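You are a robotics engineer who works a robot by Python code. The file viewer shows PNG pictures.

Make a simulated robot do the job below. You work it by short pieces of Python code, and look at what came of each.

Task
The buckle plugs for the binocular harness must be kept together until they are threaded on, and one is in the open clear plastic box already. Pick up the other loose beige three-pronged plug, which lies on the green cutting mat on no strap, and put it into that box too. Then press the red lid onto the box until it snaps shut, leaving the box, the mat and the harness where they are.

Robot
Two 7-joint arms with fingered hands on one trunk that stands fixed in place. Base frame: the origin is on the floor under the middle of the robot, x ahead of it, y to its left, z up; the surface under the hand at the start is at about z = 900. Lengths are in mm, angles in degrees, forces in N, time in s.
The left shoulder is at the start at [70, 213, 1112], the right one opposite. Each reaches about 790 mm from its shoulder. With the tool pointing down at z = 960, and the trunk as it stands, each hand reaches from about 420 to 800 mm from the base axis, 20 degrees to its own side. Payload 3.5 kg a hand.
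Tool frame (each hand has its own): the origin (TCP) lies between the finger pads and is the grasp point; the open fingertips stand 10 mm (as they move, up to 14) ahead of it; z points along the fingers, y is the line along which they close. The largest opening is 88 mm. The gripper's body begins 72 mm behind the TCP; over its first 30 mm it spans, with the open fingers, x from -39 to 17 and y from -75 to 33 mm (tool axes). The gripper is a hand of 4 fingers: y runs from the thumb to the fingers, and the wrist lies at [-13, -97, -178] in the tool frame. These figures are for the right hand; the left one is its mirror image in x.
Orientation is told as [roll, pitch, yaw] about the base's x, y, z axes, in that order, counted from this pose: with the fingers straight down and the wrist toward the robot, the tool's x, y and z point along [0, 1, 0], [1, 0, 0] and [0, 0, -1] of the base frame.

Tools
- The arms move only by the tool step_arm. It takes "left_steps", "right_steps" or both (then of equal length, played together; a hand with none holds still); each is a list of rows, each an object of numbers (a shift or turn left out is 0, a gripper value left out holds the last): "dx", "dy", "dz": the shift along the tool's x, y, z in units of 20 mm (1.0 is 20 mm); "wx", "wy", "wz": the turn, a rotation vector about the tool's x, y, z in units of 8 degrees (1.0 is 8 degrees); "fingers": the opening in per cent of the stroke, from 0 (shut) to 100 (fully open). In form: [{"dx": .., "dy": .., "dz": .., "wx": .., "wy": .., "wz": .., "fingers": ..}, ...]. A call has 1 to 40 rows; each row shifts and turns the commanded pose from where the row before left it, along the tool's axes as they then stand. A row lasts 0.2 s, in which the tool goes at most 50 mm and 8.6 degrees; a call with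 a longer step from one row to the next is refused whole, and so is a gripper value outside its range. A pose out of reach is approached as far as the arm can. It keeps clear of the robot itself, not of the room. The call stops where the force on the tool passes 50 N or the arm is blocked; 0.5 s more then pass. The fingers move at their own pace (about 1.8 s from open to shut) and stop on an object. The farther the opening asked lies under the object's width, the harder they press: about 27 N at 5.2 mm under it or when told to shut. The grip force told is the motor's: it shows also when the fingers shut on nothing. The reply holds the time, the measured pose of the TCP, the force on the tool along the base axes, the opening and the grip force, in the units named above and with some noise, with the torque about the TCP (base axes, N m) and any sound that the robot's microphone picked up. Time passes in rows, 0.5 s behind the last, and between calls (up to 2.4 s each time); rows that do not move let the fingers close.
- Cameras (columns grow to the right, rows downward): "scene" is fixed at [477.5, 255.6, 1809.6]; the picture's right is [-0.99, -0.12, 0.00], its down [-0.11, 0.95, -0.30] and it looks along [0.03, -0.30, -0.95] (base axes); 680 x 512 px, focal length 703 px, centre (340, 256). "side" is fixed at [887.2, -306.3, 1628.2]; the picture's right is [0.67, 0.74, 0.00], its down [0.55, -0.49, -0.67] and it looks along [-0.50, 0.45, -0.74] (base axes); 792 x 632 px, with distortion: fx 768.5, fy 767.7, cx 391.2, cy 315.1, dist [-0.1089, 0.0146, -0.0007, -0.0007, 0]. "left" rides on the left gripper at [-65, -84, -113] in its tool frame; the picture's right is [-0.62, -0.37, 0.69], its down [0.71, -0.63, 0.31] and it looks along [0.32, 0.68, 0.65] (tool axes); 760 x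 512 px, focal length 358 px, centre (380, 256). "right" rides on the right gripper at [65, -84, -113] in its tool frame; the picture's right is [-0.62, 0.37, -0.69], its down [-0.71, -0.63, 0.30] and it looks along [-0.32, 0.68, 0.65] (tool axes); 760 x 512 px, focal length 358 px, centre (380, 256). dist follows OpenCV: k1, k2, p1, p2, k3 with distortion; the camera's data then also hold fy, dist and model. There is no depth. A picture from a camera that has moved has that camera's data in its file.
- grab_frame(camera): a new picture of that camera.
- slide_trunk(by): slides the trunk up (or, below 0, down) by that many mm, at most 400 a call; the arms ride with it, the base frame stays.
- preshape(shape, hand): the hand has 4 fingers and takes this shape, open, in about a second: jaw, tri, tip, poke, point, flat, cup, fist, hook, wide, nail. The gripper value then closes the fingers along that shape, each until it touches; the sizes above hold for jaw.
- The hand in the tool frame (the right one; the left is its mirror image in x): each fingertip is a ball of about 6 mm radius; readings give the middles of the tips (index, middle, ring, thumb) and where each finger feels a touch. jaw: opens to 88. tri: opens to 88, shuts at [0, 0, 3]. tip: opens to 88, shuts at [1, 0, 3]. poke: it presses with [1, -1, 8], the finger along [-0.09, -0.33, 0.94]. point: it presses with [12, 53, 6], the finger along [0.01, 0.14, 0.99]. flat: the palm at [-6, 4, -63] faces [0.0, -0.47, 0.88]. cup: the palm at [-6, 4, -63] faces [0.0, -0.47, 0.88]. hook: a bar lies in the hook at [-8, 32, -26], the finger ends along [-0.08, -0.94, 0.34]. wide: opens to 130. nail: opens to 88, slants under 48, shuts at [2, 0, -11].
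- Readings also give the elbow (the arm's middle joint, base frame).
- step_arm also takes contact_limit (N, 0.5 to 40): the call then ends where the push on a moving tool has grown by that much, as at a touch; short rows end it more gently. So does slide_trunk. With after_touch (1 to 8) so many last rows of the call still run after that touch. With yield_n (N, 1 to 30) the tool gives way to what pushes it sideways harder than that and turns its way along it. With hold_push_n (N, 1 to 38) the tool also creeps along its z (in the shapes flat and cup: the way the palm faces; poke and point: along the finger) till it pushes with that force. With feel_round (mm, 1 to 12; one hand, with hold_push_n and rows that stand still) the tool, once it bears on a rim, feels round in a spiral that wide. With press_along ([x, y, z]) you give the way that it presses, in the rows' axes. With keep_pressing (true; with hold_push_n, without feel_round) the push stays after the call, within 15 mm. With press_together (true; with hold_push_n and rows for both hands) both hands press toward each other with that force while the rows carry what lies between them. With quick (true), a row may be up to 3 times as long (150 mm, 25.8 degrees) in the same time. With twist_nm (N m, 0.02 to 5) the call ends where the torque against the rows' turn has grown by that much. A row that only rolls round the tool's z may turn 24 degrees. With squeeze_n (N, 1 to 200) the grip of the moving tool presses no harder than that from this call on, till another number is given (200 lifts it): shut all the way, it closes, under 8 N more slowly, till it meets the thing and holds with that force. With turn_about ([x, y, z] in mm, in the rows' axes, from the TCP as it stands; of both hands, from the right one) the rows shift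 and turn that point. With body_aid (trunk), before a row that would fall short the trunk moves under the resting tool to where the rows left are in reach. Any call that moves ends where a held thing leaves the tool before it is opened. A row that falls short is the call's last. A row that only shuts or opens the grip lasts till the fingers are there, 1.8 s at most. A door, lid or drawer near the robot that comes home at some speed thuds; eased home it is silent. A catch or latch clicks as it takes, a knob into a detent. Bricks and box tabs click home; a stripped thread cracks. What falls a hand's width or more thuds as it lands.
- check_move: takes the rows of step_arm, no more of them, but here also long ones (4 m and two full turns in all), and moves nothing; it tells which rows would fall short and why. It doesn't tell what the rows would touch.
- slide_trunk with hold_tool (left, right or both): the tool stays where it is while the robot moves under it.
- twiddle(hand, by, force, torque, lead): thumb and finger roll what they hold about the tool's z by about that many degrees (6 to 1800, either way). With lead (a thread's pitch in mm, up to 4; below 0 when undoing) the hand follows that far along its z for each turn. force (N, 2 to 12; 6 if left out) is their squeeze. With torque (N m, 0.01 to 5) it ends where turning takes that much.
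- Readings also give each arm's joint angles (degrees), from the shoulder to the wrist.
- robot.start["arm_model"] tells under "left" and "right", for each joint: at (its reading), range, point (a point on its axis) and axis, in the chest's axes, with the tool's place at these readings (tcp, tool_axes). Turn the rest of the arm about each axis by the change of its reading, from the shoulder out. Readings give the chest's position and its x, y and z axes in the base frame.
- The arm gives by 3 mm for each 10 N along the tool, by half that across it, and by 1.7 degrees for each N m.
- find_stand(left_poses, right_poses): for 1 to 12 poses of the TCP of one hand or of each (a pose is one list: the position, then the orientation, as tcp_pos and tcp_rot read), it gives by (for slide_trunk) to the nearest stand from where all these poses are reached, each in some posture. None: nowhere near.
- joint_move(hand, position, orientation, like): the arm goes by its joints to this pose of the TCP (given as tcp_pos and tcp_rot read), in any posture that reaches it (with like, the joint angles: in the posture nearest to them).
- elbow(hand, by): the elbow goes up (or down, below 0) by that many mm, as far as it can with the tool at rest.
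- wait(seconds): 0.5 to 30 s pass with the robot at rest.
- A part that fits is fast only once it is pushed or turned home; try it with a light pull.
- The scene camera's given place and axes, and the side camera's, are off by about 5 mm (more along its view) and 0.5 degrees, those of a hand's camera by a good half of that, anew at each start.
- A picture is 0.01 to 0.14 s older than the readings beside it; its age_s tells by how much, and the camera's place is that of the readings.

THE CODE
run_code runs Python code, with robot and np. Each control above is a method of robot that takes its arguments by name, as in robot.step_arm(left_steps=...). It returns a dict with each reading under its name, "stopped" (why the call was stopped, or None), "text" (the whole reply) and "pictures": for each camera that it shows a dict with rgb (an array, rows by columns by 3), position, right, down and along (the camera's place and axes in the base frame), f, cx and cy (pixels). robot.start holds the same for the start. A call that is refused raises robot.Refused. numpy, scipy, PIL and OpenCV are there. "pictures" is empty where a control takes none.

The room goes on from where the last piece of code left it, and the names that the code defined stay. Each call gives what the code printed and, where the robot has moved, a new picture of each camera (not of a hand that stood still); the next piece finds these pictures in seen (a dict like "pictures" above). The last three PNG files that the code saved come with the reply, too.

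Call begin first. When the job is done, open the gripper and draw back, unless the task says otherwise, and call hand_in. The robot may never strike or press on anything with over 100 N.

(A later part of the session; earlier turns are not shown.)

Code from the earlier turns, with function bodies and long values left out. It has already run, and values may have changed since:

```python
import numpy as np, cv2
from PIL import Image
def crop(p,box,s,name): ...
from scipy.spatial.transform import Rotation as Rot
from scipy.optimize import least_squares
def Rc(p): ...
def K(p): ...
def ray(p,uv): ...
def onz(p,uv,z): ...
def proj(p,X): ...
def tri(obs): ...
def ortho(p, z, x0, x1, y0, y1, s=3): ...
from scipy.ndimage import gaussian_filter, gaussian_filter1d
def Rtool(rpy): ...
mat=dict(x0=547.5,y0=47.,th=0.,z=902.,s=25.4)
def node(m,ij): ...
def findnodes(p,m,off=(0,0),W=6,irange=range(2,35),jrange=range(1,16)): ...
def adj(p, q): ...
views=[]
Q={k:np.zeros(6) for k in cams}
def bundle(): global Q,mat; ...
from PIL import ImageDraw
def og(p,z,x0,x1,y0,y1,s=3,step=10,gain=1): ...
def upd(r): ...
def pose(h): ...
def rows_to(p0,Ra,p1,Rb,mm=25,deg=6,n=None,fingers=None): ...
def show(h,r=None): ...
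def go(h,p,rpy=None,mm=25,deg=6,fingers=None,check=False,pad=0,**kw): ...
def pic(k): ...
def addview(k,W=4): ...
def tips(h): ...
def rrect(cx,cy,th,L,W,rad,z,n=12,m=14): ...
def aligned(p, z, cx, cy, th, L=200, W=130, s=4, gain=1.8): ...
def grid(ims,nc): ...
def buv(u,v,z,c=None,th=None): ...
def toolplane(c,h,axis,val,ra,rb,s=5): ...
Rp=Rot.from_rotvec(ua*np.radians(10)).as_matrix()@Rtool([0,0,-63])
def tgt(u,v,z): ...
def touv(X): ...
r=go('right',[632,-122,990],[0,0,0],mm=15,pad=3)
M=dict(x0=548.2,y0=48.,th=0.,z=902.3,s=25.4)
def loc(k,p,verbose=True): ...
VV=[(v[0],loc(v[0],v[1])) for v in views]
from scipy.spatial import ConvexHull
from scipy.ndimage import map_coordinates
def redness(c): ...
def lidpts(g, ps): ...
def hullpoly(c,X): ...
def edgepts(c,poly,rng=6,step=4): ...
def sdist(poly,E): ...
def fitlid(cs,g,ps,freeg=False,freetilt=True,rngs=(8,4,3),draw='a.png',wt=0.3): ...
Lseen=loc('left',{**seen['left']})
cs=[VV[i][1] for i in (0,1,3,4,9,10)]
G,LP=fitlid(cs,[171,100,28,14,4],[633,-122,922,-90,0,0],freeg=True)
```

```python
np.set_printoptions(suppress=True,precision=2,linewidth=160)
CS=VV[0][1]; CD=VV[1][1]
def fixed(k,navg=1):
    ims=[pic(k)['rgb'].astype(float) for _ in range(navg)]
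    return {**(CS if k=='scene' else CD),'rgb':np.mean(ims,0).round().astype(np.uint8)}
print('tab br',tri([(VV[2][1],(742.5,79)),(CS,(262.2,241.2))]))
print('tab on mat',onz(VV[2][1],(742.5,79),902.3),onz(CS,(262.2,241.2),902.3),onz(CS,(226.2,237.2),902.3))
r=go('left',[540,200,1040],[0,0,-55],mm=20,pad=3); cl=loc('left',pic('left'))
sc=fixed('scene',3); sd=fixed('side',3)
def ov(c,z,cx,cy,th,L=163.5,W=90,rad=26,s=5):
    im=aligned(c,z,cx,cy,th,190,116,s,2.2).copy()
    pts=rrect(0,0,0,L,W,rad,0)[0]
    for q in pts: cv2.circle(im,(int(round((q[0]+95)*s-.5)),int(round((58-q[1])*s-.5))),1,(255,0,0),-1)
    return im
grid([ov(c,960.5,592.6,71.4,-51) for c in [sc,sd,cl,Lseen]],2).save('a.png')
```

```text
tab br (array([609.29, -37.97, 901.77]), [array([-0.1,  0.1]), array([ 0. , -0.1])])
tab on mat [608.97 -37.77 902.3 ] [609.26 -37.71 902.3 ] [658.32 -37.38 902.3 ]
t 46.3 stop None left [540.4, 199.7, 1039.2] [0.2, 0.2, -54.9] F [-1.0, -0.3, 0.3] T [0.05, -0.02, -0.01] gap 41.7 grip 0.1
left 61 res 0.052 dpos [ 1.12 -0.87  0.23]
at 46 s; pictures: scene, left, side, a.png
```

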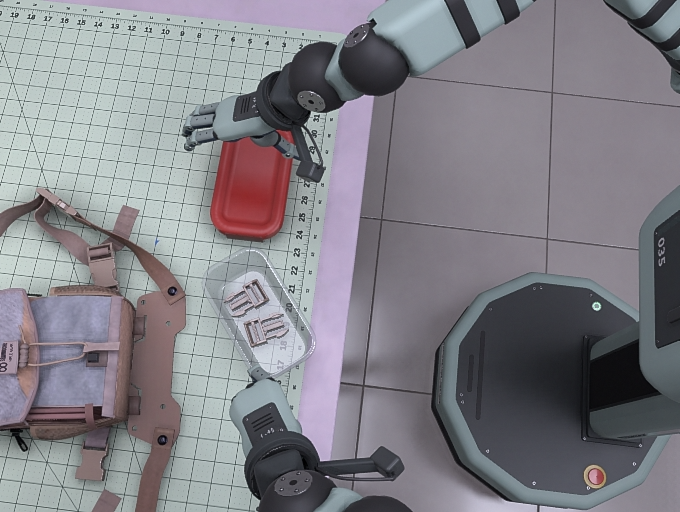

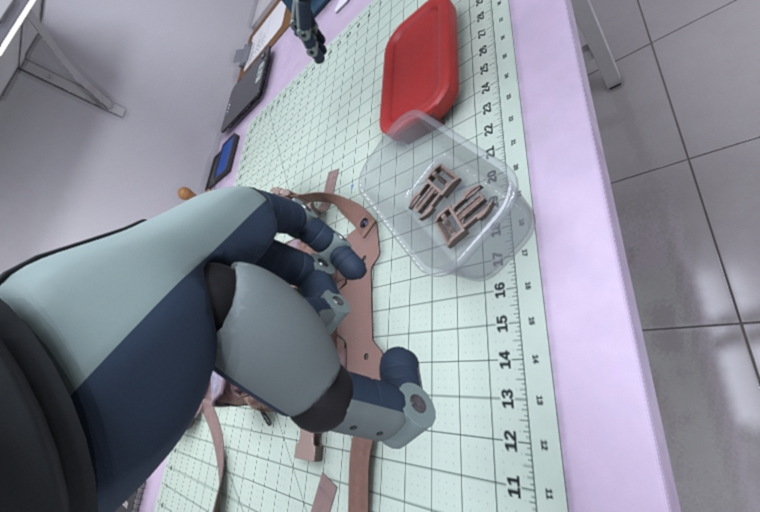

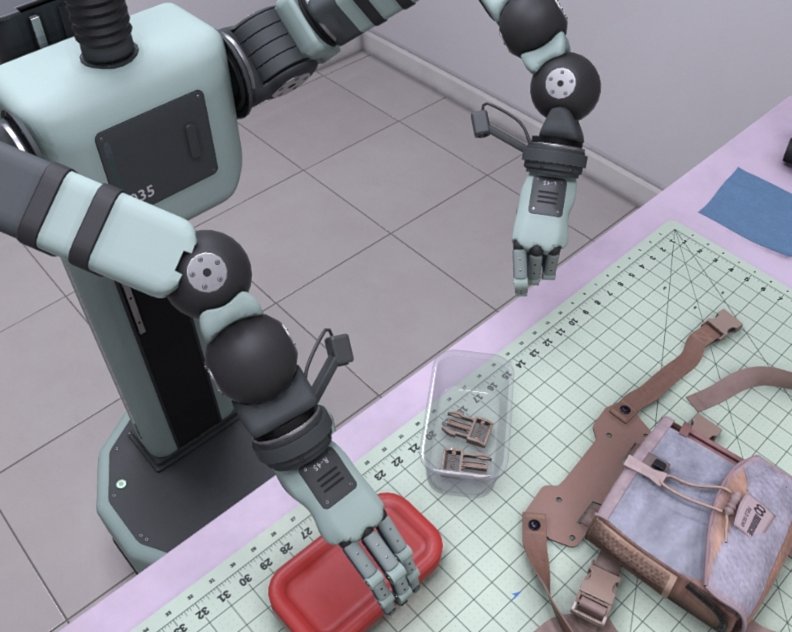

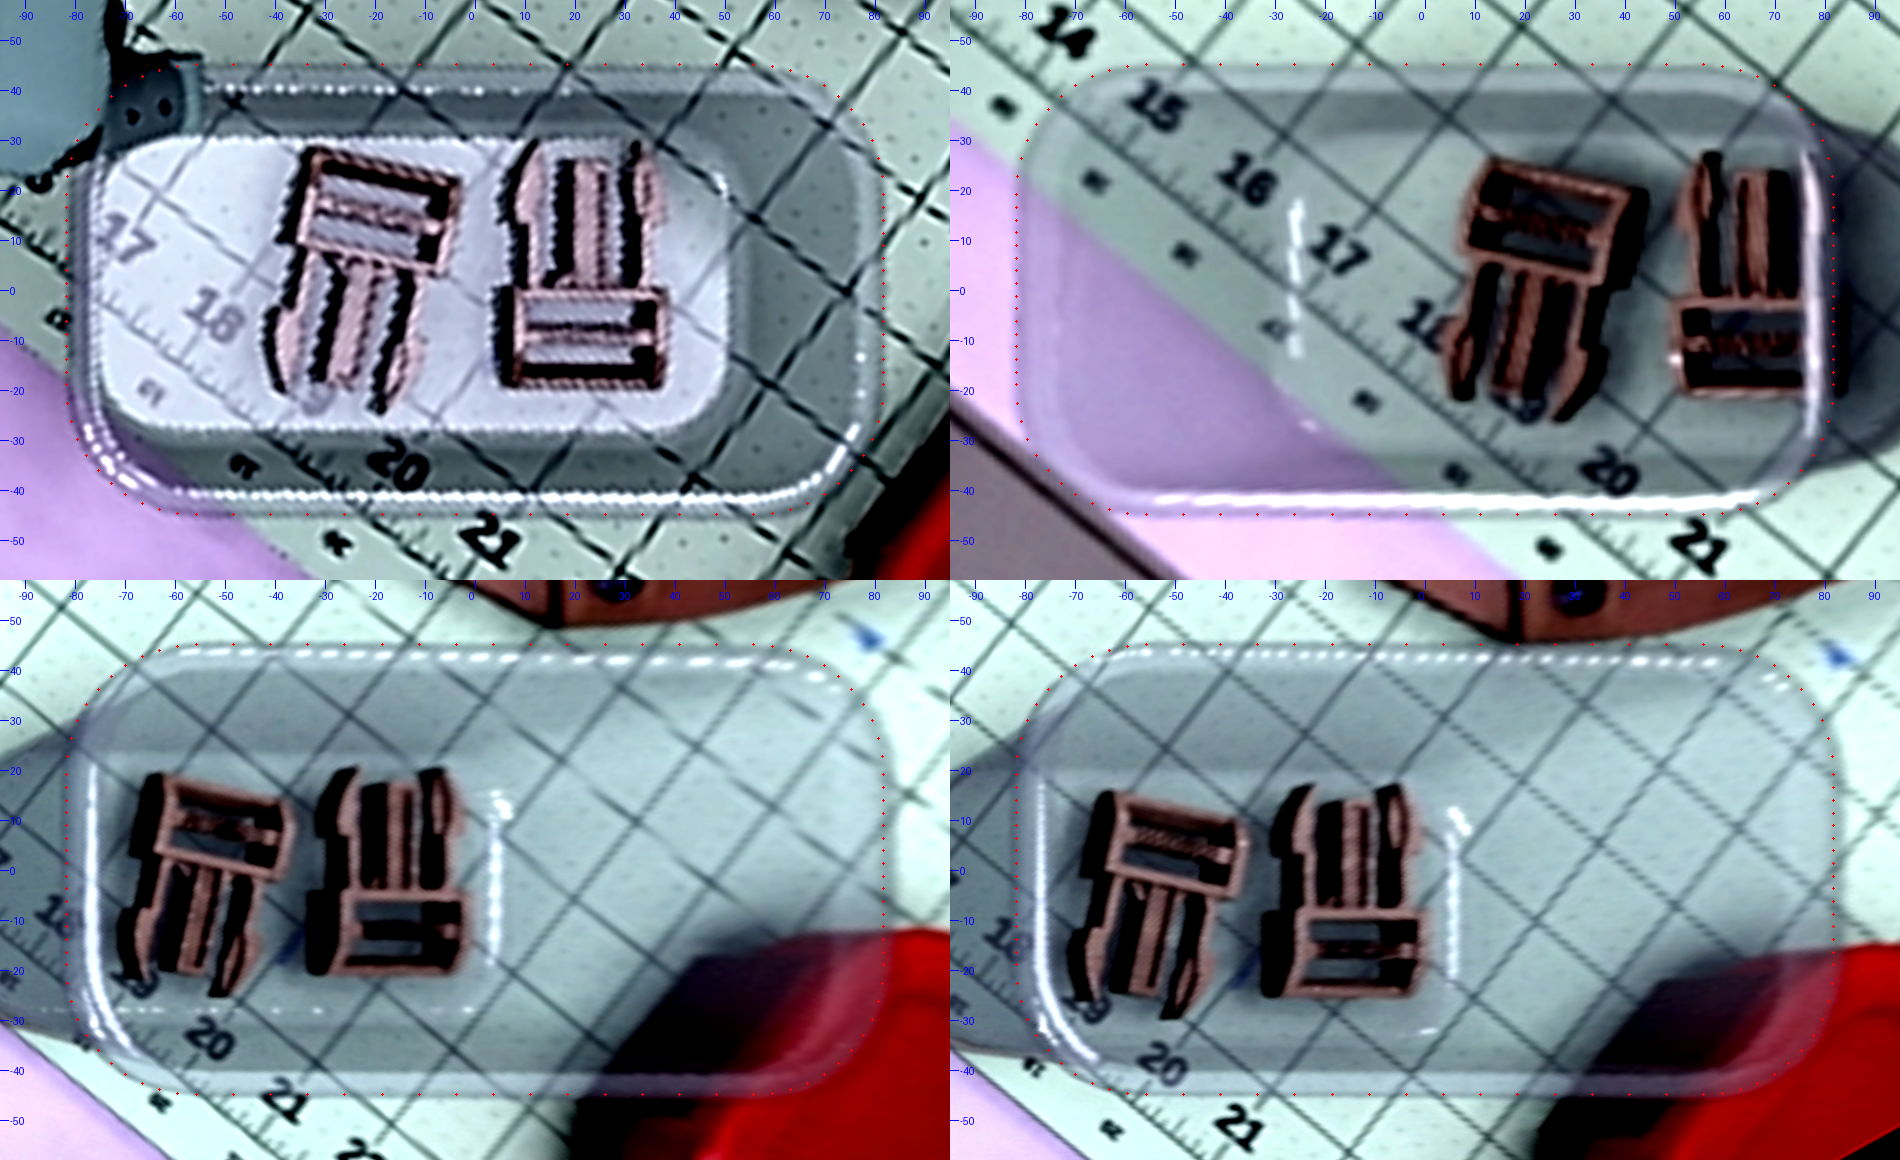

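```python
BC=np.array([592.6,71.3]); BT=-51.15
r=upd(robot.step_arm(right_steps=[{'fingers':73},{'dz':0}])); print(r['right_finger_gap'],r['right_fingertips'])
r=upd(robot.step_arm(right_steps=[{'fingers':90},{'dz':0}])); print(r['right_finger_gap'],r['right_fingertips'])
r=go('right',[633.2,-119.3,945],[0,0,0],mm=10,pad=3,contact_limit=4)
print(tips('right'))
cr=loc('right',pic('right'))
print(robot.check_move(right_steps=rows_to(*pose('right'),[592,71,1000],Rtool([0,0,39]))+[{'dz':2.5}])['text'])
```

```text
92.9 [[4.7, 54.4, -0.5], [-8.9, 52.8, 1.9], [-22.9, 54.1, -1.8], [0.2, -53.1, -0.2]]
117.3 [[5.3, 63.7, -7.6], [-9.5, 63.8, -5.5], [-23.2, 65.1, -10.0], [0.5, -64.5, -7.6]]
t 52.0 stop None right [632.1, -120.2, 944.3] [0.3, 0.1, 0.0] F [-0.2, 0.2, 0.2] T [-0.01, -0.01, 0.03] gap 117.4 grip 0.1
[[ 695.81 -114.94  951.82]
 [ 695.91 -129.73  949.64]
 [ 697.22 -143.45  954.06]
 [ 567.61 -119.74  952.02]]
right 32 res 0.06 dpos [ 1.34  0.88 -0.85]
every row is in reach
right fingertips at the last pose, as now bent (base frame): [[640.0, 116.0, 958.0], [649.0, 105.0, 957.0], [658.0, 95.0, 960.0], [543.0, 31.0, 959.0]]
at 52 s; pictures: scene, right, side
```

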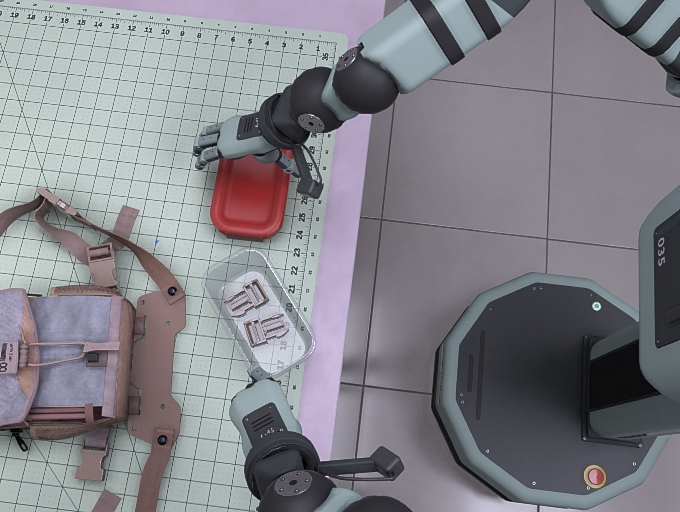

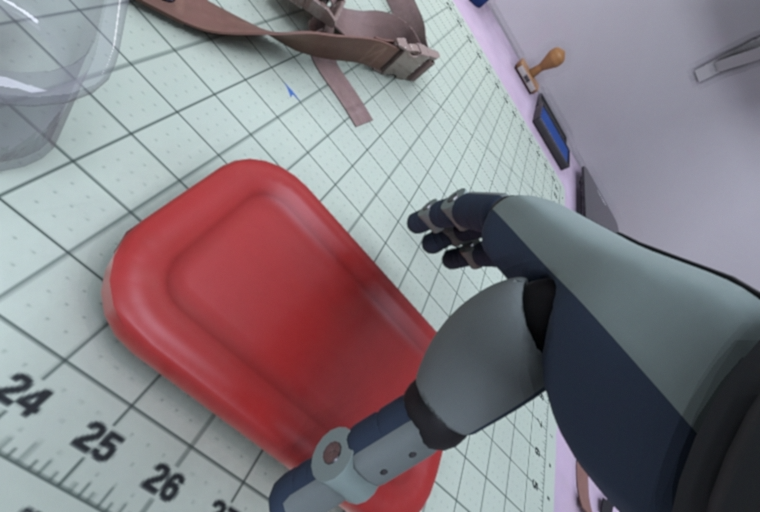

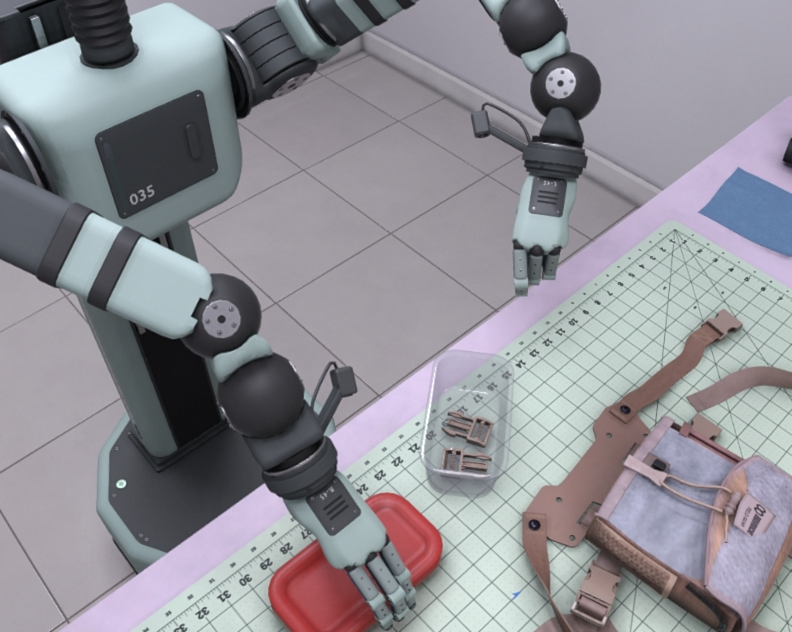

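```python
r=go('right',[632.8,-119.3,919],[0,0,0],mm=5,pad=3,contact_limit=3)
r=upd(robot.step_arm(right_steps=[{'fingers':81},{'dz':0}])); show('right',r); print(tips('right'))
r=upd(robot.step_arm(right_steps=[{'fingers':0}]+[{'dz':0}]*5,squeeze_n=7)); show('right',r); print(r['right_fingertips']); print(tips('right'))
```

```text
t 54.0 stop None right [632.4, -118.9, 920.9] [0.0, -0.1, 0.0] F [0.5, 0.0, -0.9] T [0.0, 0.02, -0.02] gap 117.4 grip 0.0
t 55.3 stop None right [632.4, -119.0, 921.0] [0.0, -0.1, 0.0] F [0.1, 0.2, 0.4] T [-0.05, 0.0, -0.01] gap 103.0 grip 0.0
[[ 690.59 -114.1   924.1 ]
 [ 690.1  -127.7   922.1 ]
 [ 691.09 -142.6   926.3 ]
 [ 573.4  -118.7   923.4 ]]
t 56.9 stop None right [632.9, -117.3, 922.5] [0.0, -0.3, 0.0] F [-1.8, 0.1, 3.8] T [0.03, -0.08, 0.0] gap 92.1 grip 6.9
   > right_touch: [[5.7, 47.0, -6.9], [-9.2, 46.1, 1.5], [-22.8, 47.0, -0.4], [-0.6, -50.9, -6.2]]
[[5.1, 54.1, 0.7], [-9.0, 51.3, 2.0], [-22.9, 51.0, 0.7], [0.6, -56.0, -0.7]]
[[ 687.   -112.2   922.08]
 [ 684.21 -126.3   920.77]
 [ 683.9  -140.2   922.07]
 [ 576.9  -116.7   922.91]]
at 57 s; pictures: scene, right, side
```

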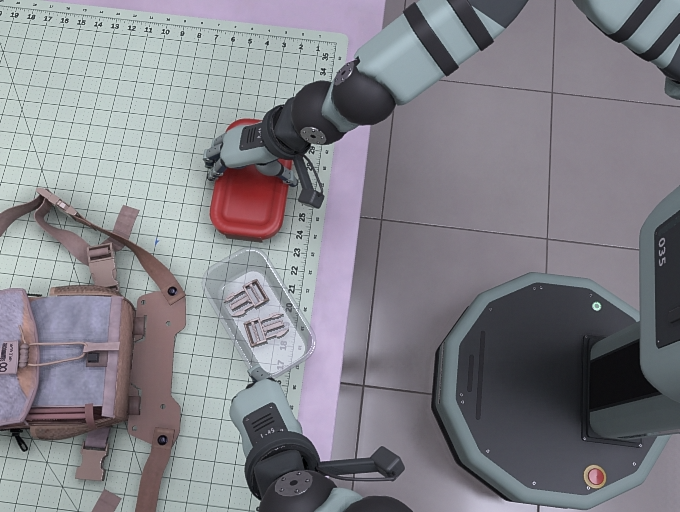

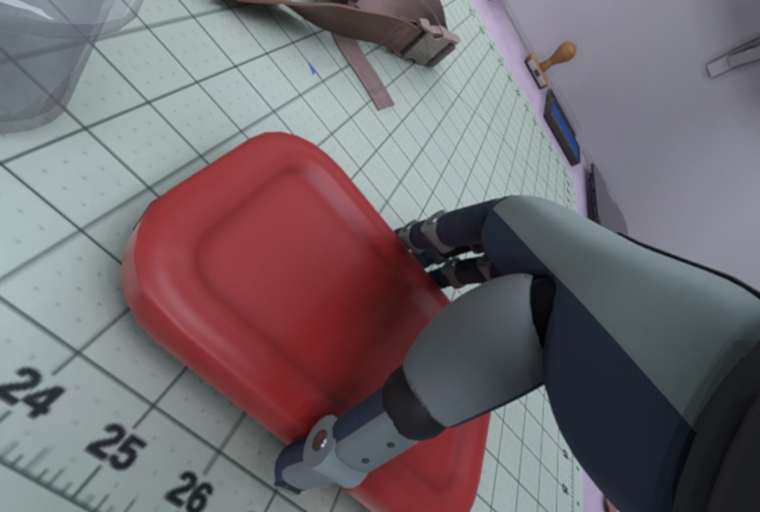

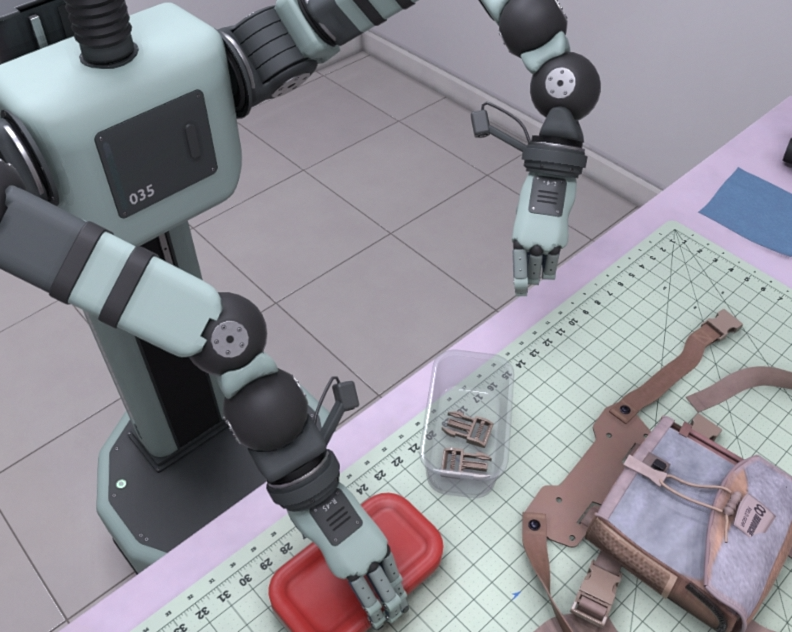

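```python
r=upd(robot.step_arm(right_steps=[{'dz':0}]*3,squeeze_n=10)); show('right',r)
p,R=pose('right')
r=go('right',p+[0,0,20],[0,0,0],mm=4,pad=3); print(r['right_fingertips'])
def camset(hands=('left','right'),nav=1):
    cs=[fixed('scene',nav),fixed('side',nav)]
    for h in hands: cs.append(loc(h,pic(h)))
    return cs
cs=camset()
_,lp=fitlid(cs,G,LP+[-1,0,18,0,0,0]); print(lp)
```

```text
t 57.6 stop None right [632.8, -117.4, 922.2] [-0.1, 0.0, 0.0] F [-1.5, 0.0, 3.4] T [-0.01, 0.01, 0.0] gap 93.3 grip 10.1
   > right_touch: [[5.8, 46.2, -6.5], [-8.6, 47.1, 2.8], [-23.2, 46.9, -1.4], [-0.2, -50.0, -7.3]]
t 59.3 stop None right [633.1, -119.3, 939.8] [-0.1, 0.0, 0.0] F [-0.5, 0.0, -0.6] T [-0.02, -0.02, 0.02] gap 92.8 grip 10.4
   > right_touch: [[6.1, 48.0, -5.9], [-8.6, 48.0, 2.0], [-23.2, 47.9, -2.5], [0.2, -50.0, -6.5]]
[[4.7, 54.1, 0.2], [-9.7, 52.4, 1.8], [-22.6, 51.7, -1.6], [0.1, -55.1, -0.6]]
left 57 res 0.052 dpos [ 1.21 -0.89  0.24]
right 24 res 0.048 dpos [ 0.12  1.62 -0.9 ]
fit [(40, 0.09), (65, 0.16), (45, 0.2), (119, 0.15)]
[ 635.94 -121.06  946.02  -90.27   -0.13   -2.22]
at 59 s; pictures: scene, right, side, a.png
```

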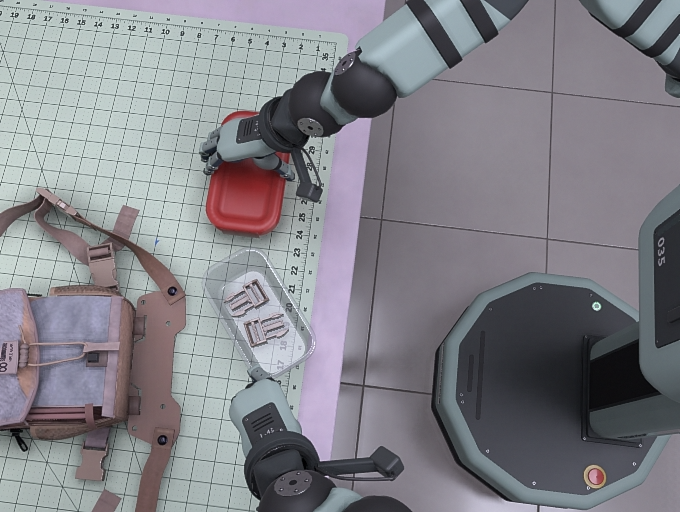

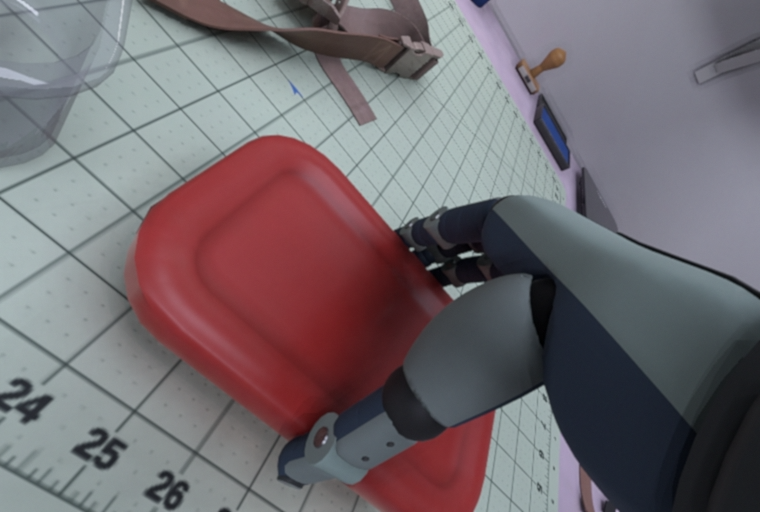

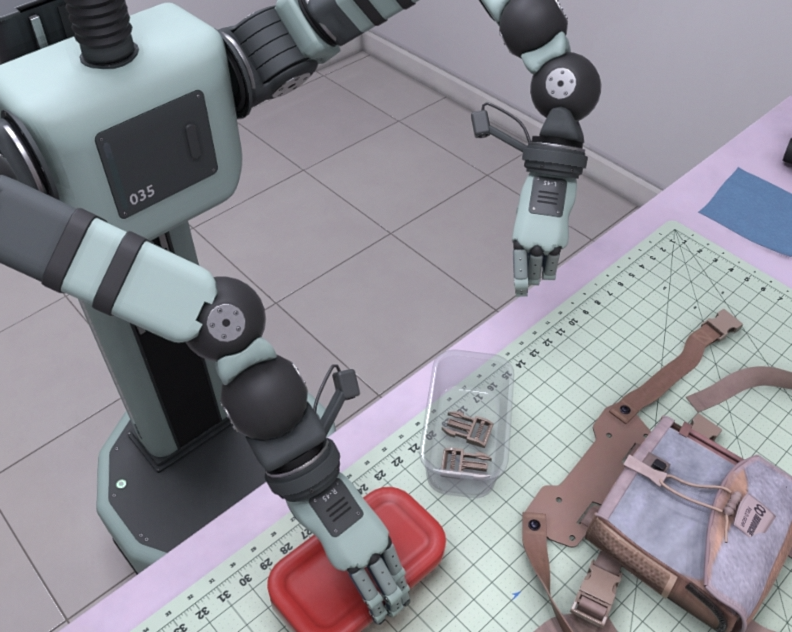

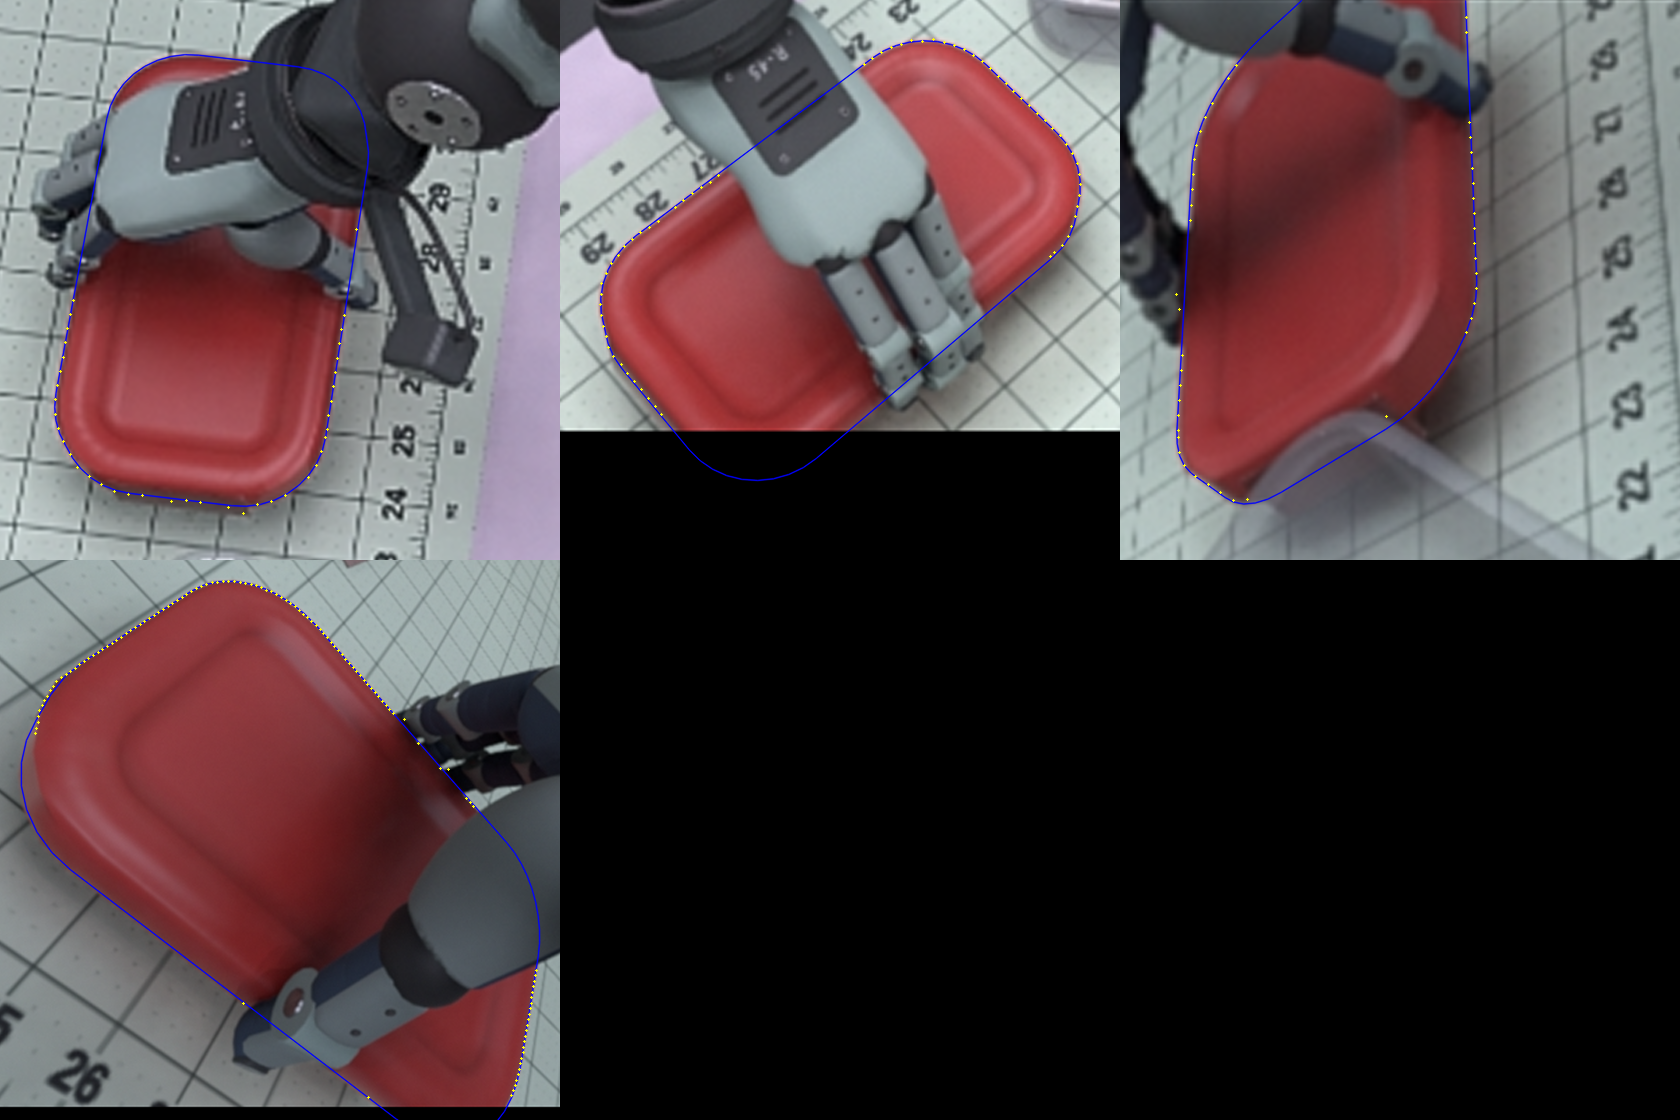

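```python
def lidR(ps): return Rot.from_euler('ZXY',[ps[3],ps[4],ps[5]],degrees=True).as_matrix()
def setrel(lp):
    global relp,relR
    p,R=pose('right'); relp=R.T@(lp[:3]-p); relR=R.T@lidR(lp)
def tool_for(ps):
    R=lidR(ps)@relR.T; return np.array(ps[:3])-R@relp,R
def lid_pred():
    p,R=pose('right'); e=Rot.from_matrix(R@relR).as_euler('ZXY',degrees=True); return np.r_[p+R@relp,e]
setrel(lp); print(relp)
r=go('left',[520,260,1040],[0,-15,-55],mm=20)
go('left',[520,250,965],[0,-30,-55],mm=15,check=True)
r=go('left',[520,250,965],[0,-30,-55],mm=15,pad=2); print(r['left_elbow'],r['left_joint angles'])
r=go('right',*tool_for([636,-121,1015,-90,0,0]),mm=10)
r=go('right',*tool_for([BC[0],BC[1],1012,BT,0,0]),mm=14,deg=3,pad=3)
cs=camset()
_,lp=fitlid(cs,G,lid_pred()); print(lp,lid_pred())
```

```text
[-1.77  2.84 -6.22]
t 60.7 stop None left [522.1, 260.1, 1039.6] [0.3, -15.0, -54.9] F [-0.4, 0.6, 0.0] T [-0.01, -0.02, 0.0] gap 41.7 grip 0.1
   > right_touch: [[5.0, 47.9, -5.9], [-8.9, 48.3, 1.9], [-23.0, 47.8, -1.6], [-0.4, -49.4, -6.3]]
every row is in reach
left fingertips at the last pose, as now bent (base frame): [[527.0, 235.0, 988.0], [511.0, 272.0, 998.0], [519.0, 285.0, 1003.0], [502.0, 273.0, 962.0]]
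t 63.2 stop None left [518.4, 249.4, 965.6] [-0.4, -30.2, -54.9] F [-0.2, 0.7, -0.4] T [0.01, -0.03, -0.01] gap 41.7 grip 0.1
   > right_touch: [[4.5, 47.0, -6.1], [-10.0, 46.4, 1.9], [-22.9, 46.7, -1.3], [0.8, -50.7, -6.2]]
[159.2, 491.9, 1155.1] [128.2, 74.4, 39.6, 105.1, 7.5, -28.0, -95.5]
t 65.5 stop None right [633.4, -118.5, 1009.8] [2.2, -0.3, 0.0] F [0.7, 0.7, -0.1] T [-0.01, 0.01, 0.0] gap 92.4 grip 10.0
   > right_touch: [[4.8, 48.3, -5.1], [-9.4, 47.2, 2.1], [-23.3, 47.5, -1.2], [0.3, -50.3, -5.5]]
t 69.0 stop None right [588.4, 69.7, 1005.3] [2.4, 0.0, 39.4] F [-0.1, -0.1, -1.8] T [-0.01, -0.05, -0.02] gap 92.8 grip 9.9
   > right_touch: [[4.6, 46.5, -5.8], [-9.1, 46.1, 2.0], [-23.2, 46.9, -1.4], [-0.2, -49.1, -5.8]]
few nodes left 0
right 35 res 0.06 dpos [-2.49 -0.5  -0.44]
fit [(70, 0.25), (48, 0.21), (37, 0.3), (142, 0.12)]
[ 591.06   66.79 1011.02  -51.2    -0.19    3.61] [ 591.89   69.94 1011.44  -50.87   -0.14    0.28]
at 69 s; pictures: scene, right, left, side, a.png
```

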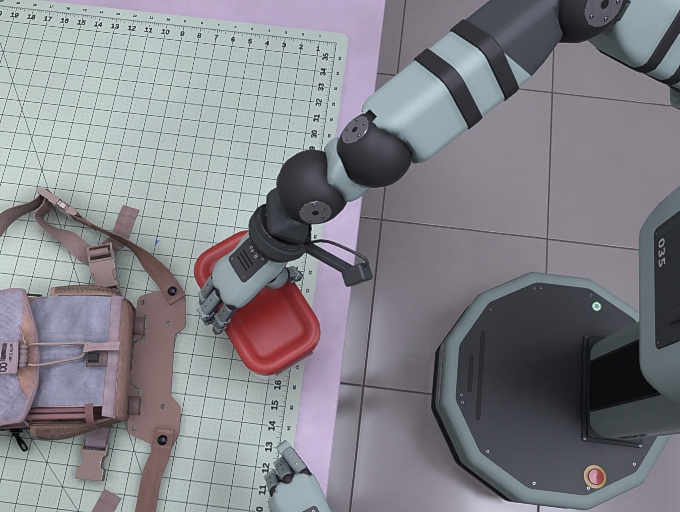

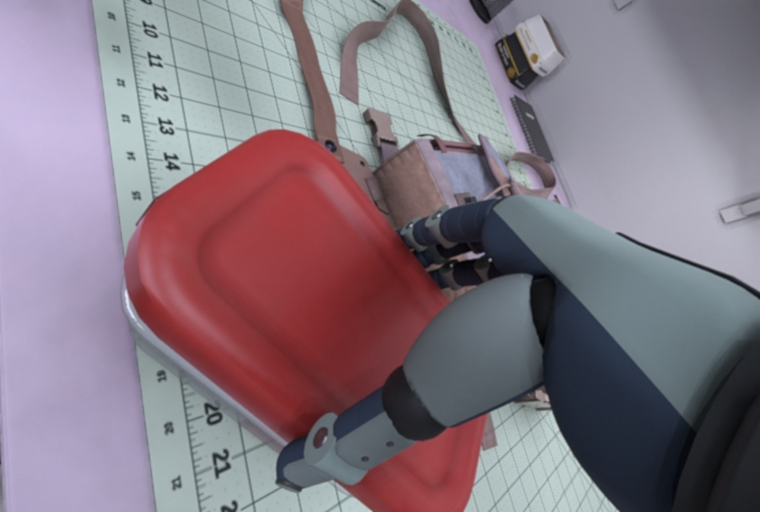

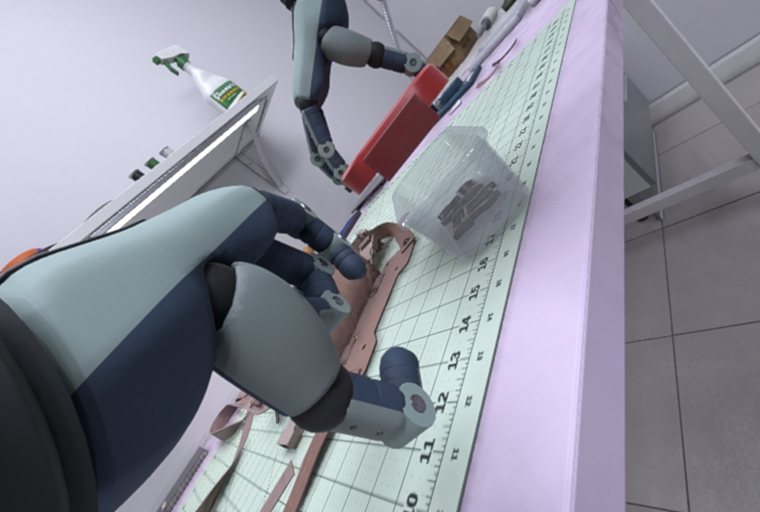

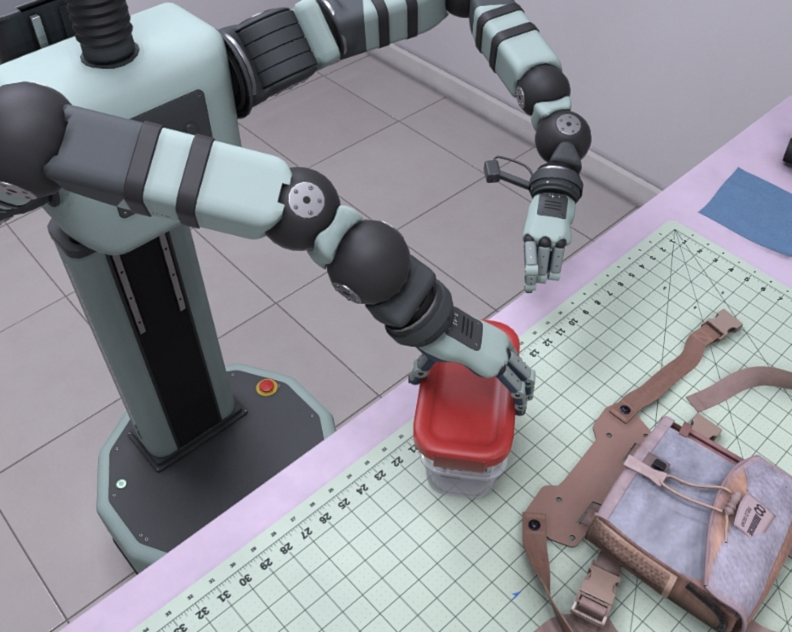

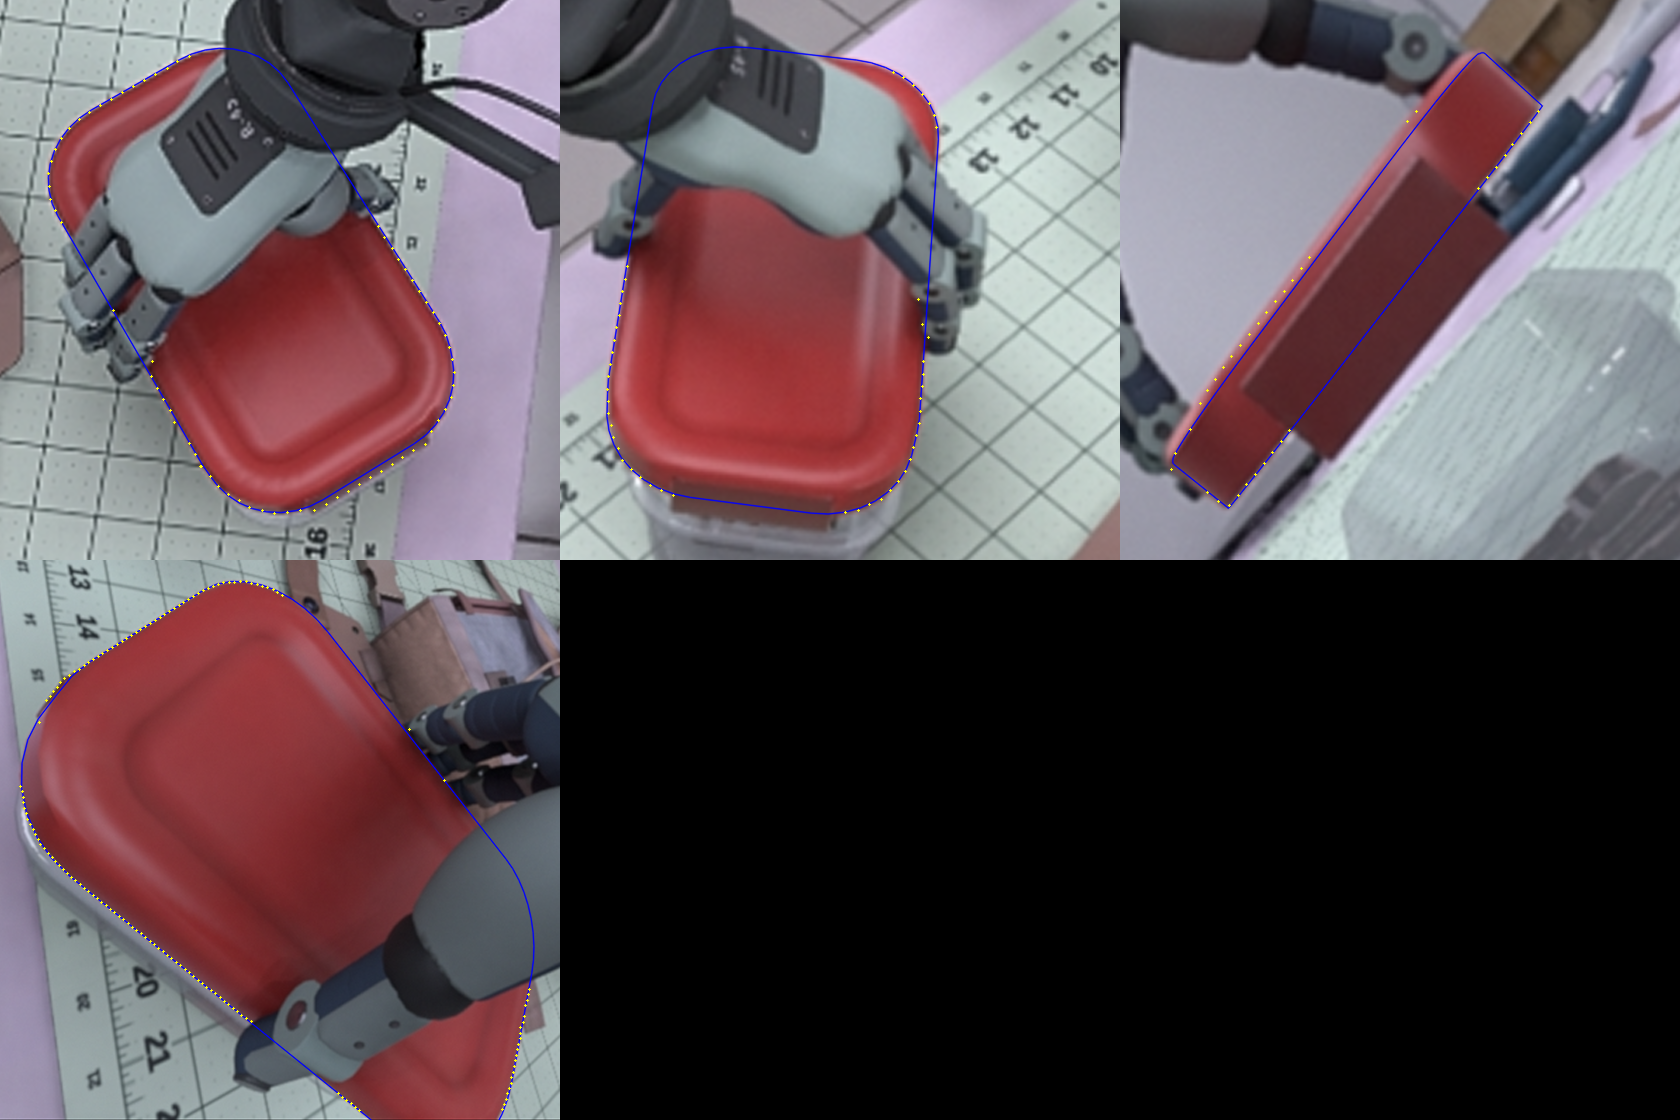

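```python
import inspect
def findnodes2(p,m,W=4,irange=range(6,30),jrange=range(1,8),minsin=0.25):
    out=[]; st=0.4
    g=np.arange(-W-5,W+5.01,st); A,B=np.meshgrid(g,g,indexing='ij'); H,Wd=p['rgb'].shape[:2]; img=p['rgb'].astype(np.float32)
    for i in irange:
        for j in jrange:
            X=node(m,[i,j])[0]; v=X-p['position']
            if v@p['along']<30 or -v[2]/np.linalg.norm(v)<minsin: continue
            uv=proj(p,np.c_[X[0]+A.ravel(),X[1]+B.ravel(),np.full(A.size,X[2])]).astype(np.float32)
            if uv.min()<1 or uv[:,0].max()>Wd-2 or uv[:,1].max()>H-2: continue
            pa=cv2.remap(img,uv[:,0].reshape(A.shape),uv[:,1].reshape(A.shape),cv2.INTER_LINEAR)
            if np.percentile(pa[...,1]-pa[...,0],3)<3 or np.percentile(pa[...,1],2)<70 or np.median(pa[...,1]-pa[...,2])<0: continue
            Gg=pa[...,1]; r=[];ok=True
            for ax in (1,0):
                pr=Gg.mean(axis=ax); d=gaussian_filter1d(pr,8)-gaussian_filter1d(pr,1.5)
                k=np.argmax(d*(abs(g)<=W)); d2=d.copy(); d2[abs(g-g[k])<3.5]=0
                if d[k]<2.5 or d2.max()>0.5*d[k] or abs(g[k])>W-0.5: ok=False;break
                r.append(g[k]+st*0.5*(d[k-1]-d[k+1])/(d[k-1]-2*d[k]+d[k+1]))
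            if ok: out.append((i,j,*proj(p,X+[r[0],r[1],0])[0]))
    return np.array(out)
def loc2(k,p):
    c=adj(p,Q[k])
    for W in (7,4):
        n=findnodes2(c,M,W=W)
        if len(n)<6: print('few nodes',k,len(n)); return c
        c0=c
        f=lambda q: np.r_[(proj(adj(c0,q),node(M,n[:,:2]))-n[:,2:]).ravel()/0.1,q/np.array([2,2,2,.4,.4,.4])]
        s=least_squares(f,np.zeros(6),loss='soft_l1'); c=adj(c0,s.x)
    print(k,len(n),'res',np.round(np.median(abs(s.fun[:-6]))*.1,3),'dpos',c['position']-adj(p,Q[k])['position'])
    return c
def camset(nav=1):
    return [fixed('scene',nav),fixed('side',nav),loc2('left',pic('left')),loc('right',pic('right'))]
def vertplane(c,axis,val,ra,rz,s=8):
    a=np.arange(ra[0],ra[1],1/s); z=np.arange(rz[1],rz[0],-1/s); A,Z=np.meshgrid(a,z)
    t=np.radians(BT); ua=np.array([np.cos(t),np.sin(t)]); va=np.array([-np.sin(t),np.cos(t)])
    XY=BC+(val*ua-A.ravel()[:,None]*va if axis=='u' else val*va+A.ravel()[:,None]*ua)
    uv=proj(c,np.c_[XY,Z.ravel()]).astype(np.float32)
    im=Image.fromarray(cv2.remap(c['rgb'],uv[:,0].reshape(A.shape),uv[:,1].reshape(A.shape),cv2.INTER_CUBIC)); d=ImageDraw.Draw(im)
    for x in range(ra[0],ra[1],10): d.line([((x-ra[0])*s,0),((x-ra[0])*s,10)],fill='blue'); d.text(((x-ra[0])*s+2,10),str(x),fill='blue')
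    for zz in range(rz[0],rz[1],10): d.line([(0,(rz[1]-zz)*s),(10,(rz[1]-zz)*s)],fill='blue'); d.text((12,(rz[1]-zz)*s-5),str(zz),fill='blue')
    return np.array(im)
cs=camset(2)
grid([vertplane(cs[2],'u',-82,(-60,60),(900,1030),7),vertplane(cs[1],'u',84,(-60,60),(900,1030),7)],2).save('b.png')
def lidpts(g,ps):
    L,W,r,h,ri,rh=g; out=[]
    for ins,dz in [(0,-h),(0,0),(ri*0.3,rh*0.7),(ri,rh)]:
        out.append(rrect(0,0,0,L-2*ins,W-2*ins,r-ins,dz,n=10,m=0)[0])
    return np.vstack(out)@lidR(ps).T+ps[:3]
def tabpolys(c,ps):
    o=[]
    for s_ in(-1,1):
        T=np.array([[s_*u,v,z] for u in(83,87.5) for v in(-26,26) for z in(-1,-26)])
        o.append(hullpoly(c,T@lidR(ps).T+ps[:3]))
    return o
def getE(c,g,ps,rng):
    po=hullpoly(c,lidpts(g,ps)); e=edgepts(c,po,rng,step=3)
    for tp in tabpolys(c,ps):
        if len(e): e=e[sdist(tp,e)>1.0]
    return e
def fitmulti(sets,g,pss,freeg=False,rngs=(7,4,3),draw='a.png'):
    g=np.array(g,float); pss=np.array(pss,float); n=len(sets); p0=pss.copy()
    for rng in rngs:
        E=[[getE(c,g,ps,rng) for c in cs] for cs,ps in zip(sets,pss)]
        def f(x):
            gg=g+x[6*n:] if freeg else g; r=[]
            for i in range(n):
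                X=lidpts(gg,pss[i]+x[6*i:6*i+6]); r+=[sdist(hullpoly(c,X),e)/0.3 for c,e in zip(sets[i],E[i]) if len(e)]
            r.append(x*0.1)
            return np.concatenate(r)
        def jac(x):
            f0=f(x); return np.array([(f(x+0.01*e)-f0)/0.01 for e in np.eye(len(x))]).T
        s=least_squares(f,np.zeros(6*n+(6 if freeg else 0)),jac=jac,loss='cauchy',max_nfev=25)
        pss=pss+s.x[:6*n].reshape(n,6); g=g+s.x[6*n:] if freeg else g
    ims=[]
    for cs,ps,Es in zip(sets,pss,E):
        X=lidpts(g,ps); print('fit',[(len(e),round(float(np.median(abs(sdist(hullpoly(c,X),e)))),2)) for c,e in zip(cs,Es) if len(e)])
    for c,e in zip(cs,Es):
        po=hullpoly(c,X); lo=np.maximum(po.min(0)-25,0); hi=np.minimum(po.max(0)+25,c['rgb'].shape[1::-1]); sc=600/(hi-lo).max()
        im=cv2.warpAffine(c['rgb'],np.array([[sc,0,-lo[0]*sc],[0,sc,-lo[1]*sc]]),(600,600),flags=cv2.INTER_CUBIC)
        cv2.polylines(im,[((po-lo)*sc*16).astype(np.int32)],True,(0,0,255),1,cv2.LINE_AA,4)
        for q in e: cv2.circle(im,tuple(((q-lo)*sc).round().astype(int).tolist()),1,(255,255,0),-1)
        ims.append(im)
    if draw: grid(ims,2).save(draw)
    return g,pss
set0=[VV[i][1] for i in (0,1,3,9,10)]
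G2,pss=fitmulti([set0,cs],[169.5,97.5,30,14,4,2.5],[LP-[0,0,1,0,0,0],lp-[0,0,1,0,0,0]],freeg=True)
print(G2); print(pss); lp=pss[1]; print(touv(lp[:3]))
```

```text
left 15 res 0.047 dpos [ 2.   -0.3  -1.09]
right 33 res 0.056 dpos [-2.46 -0.54 -0.42]
fit [(88, 0.09), (79, 0.07), (130, 0.18), (156, 0.14), (117, 0.72)]
fit [(63, 0.12), (62, 0.15), (59, 0.23), (105, 0.08)]
[169.14  97.25  29.92  14.94   2.33   1.05]
[[ 632.93 -121.28  927.25  -90.03   -0.5     0.06]
 [ 591.06   67.02 1009.99  -51.26    0.02    3.52]]
[[   2.37   -3.88 1009.99]]
at 69 s; pictures: b.png, a.png
```

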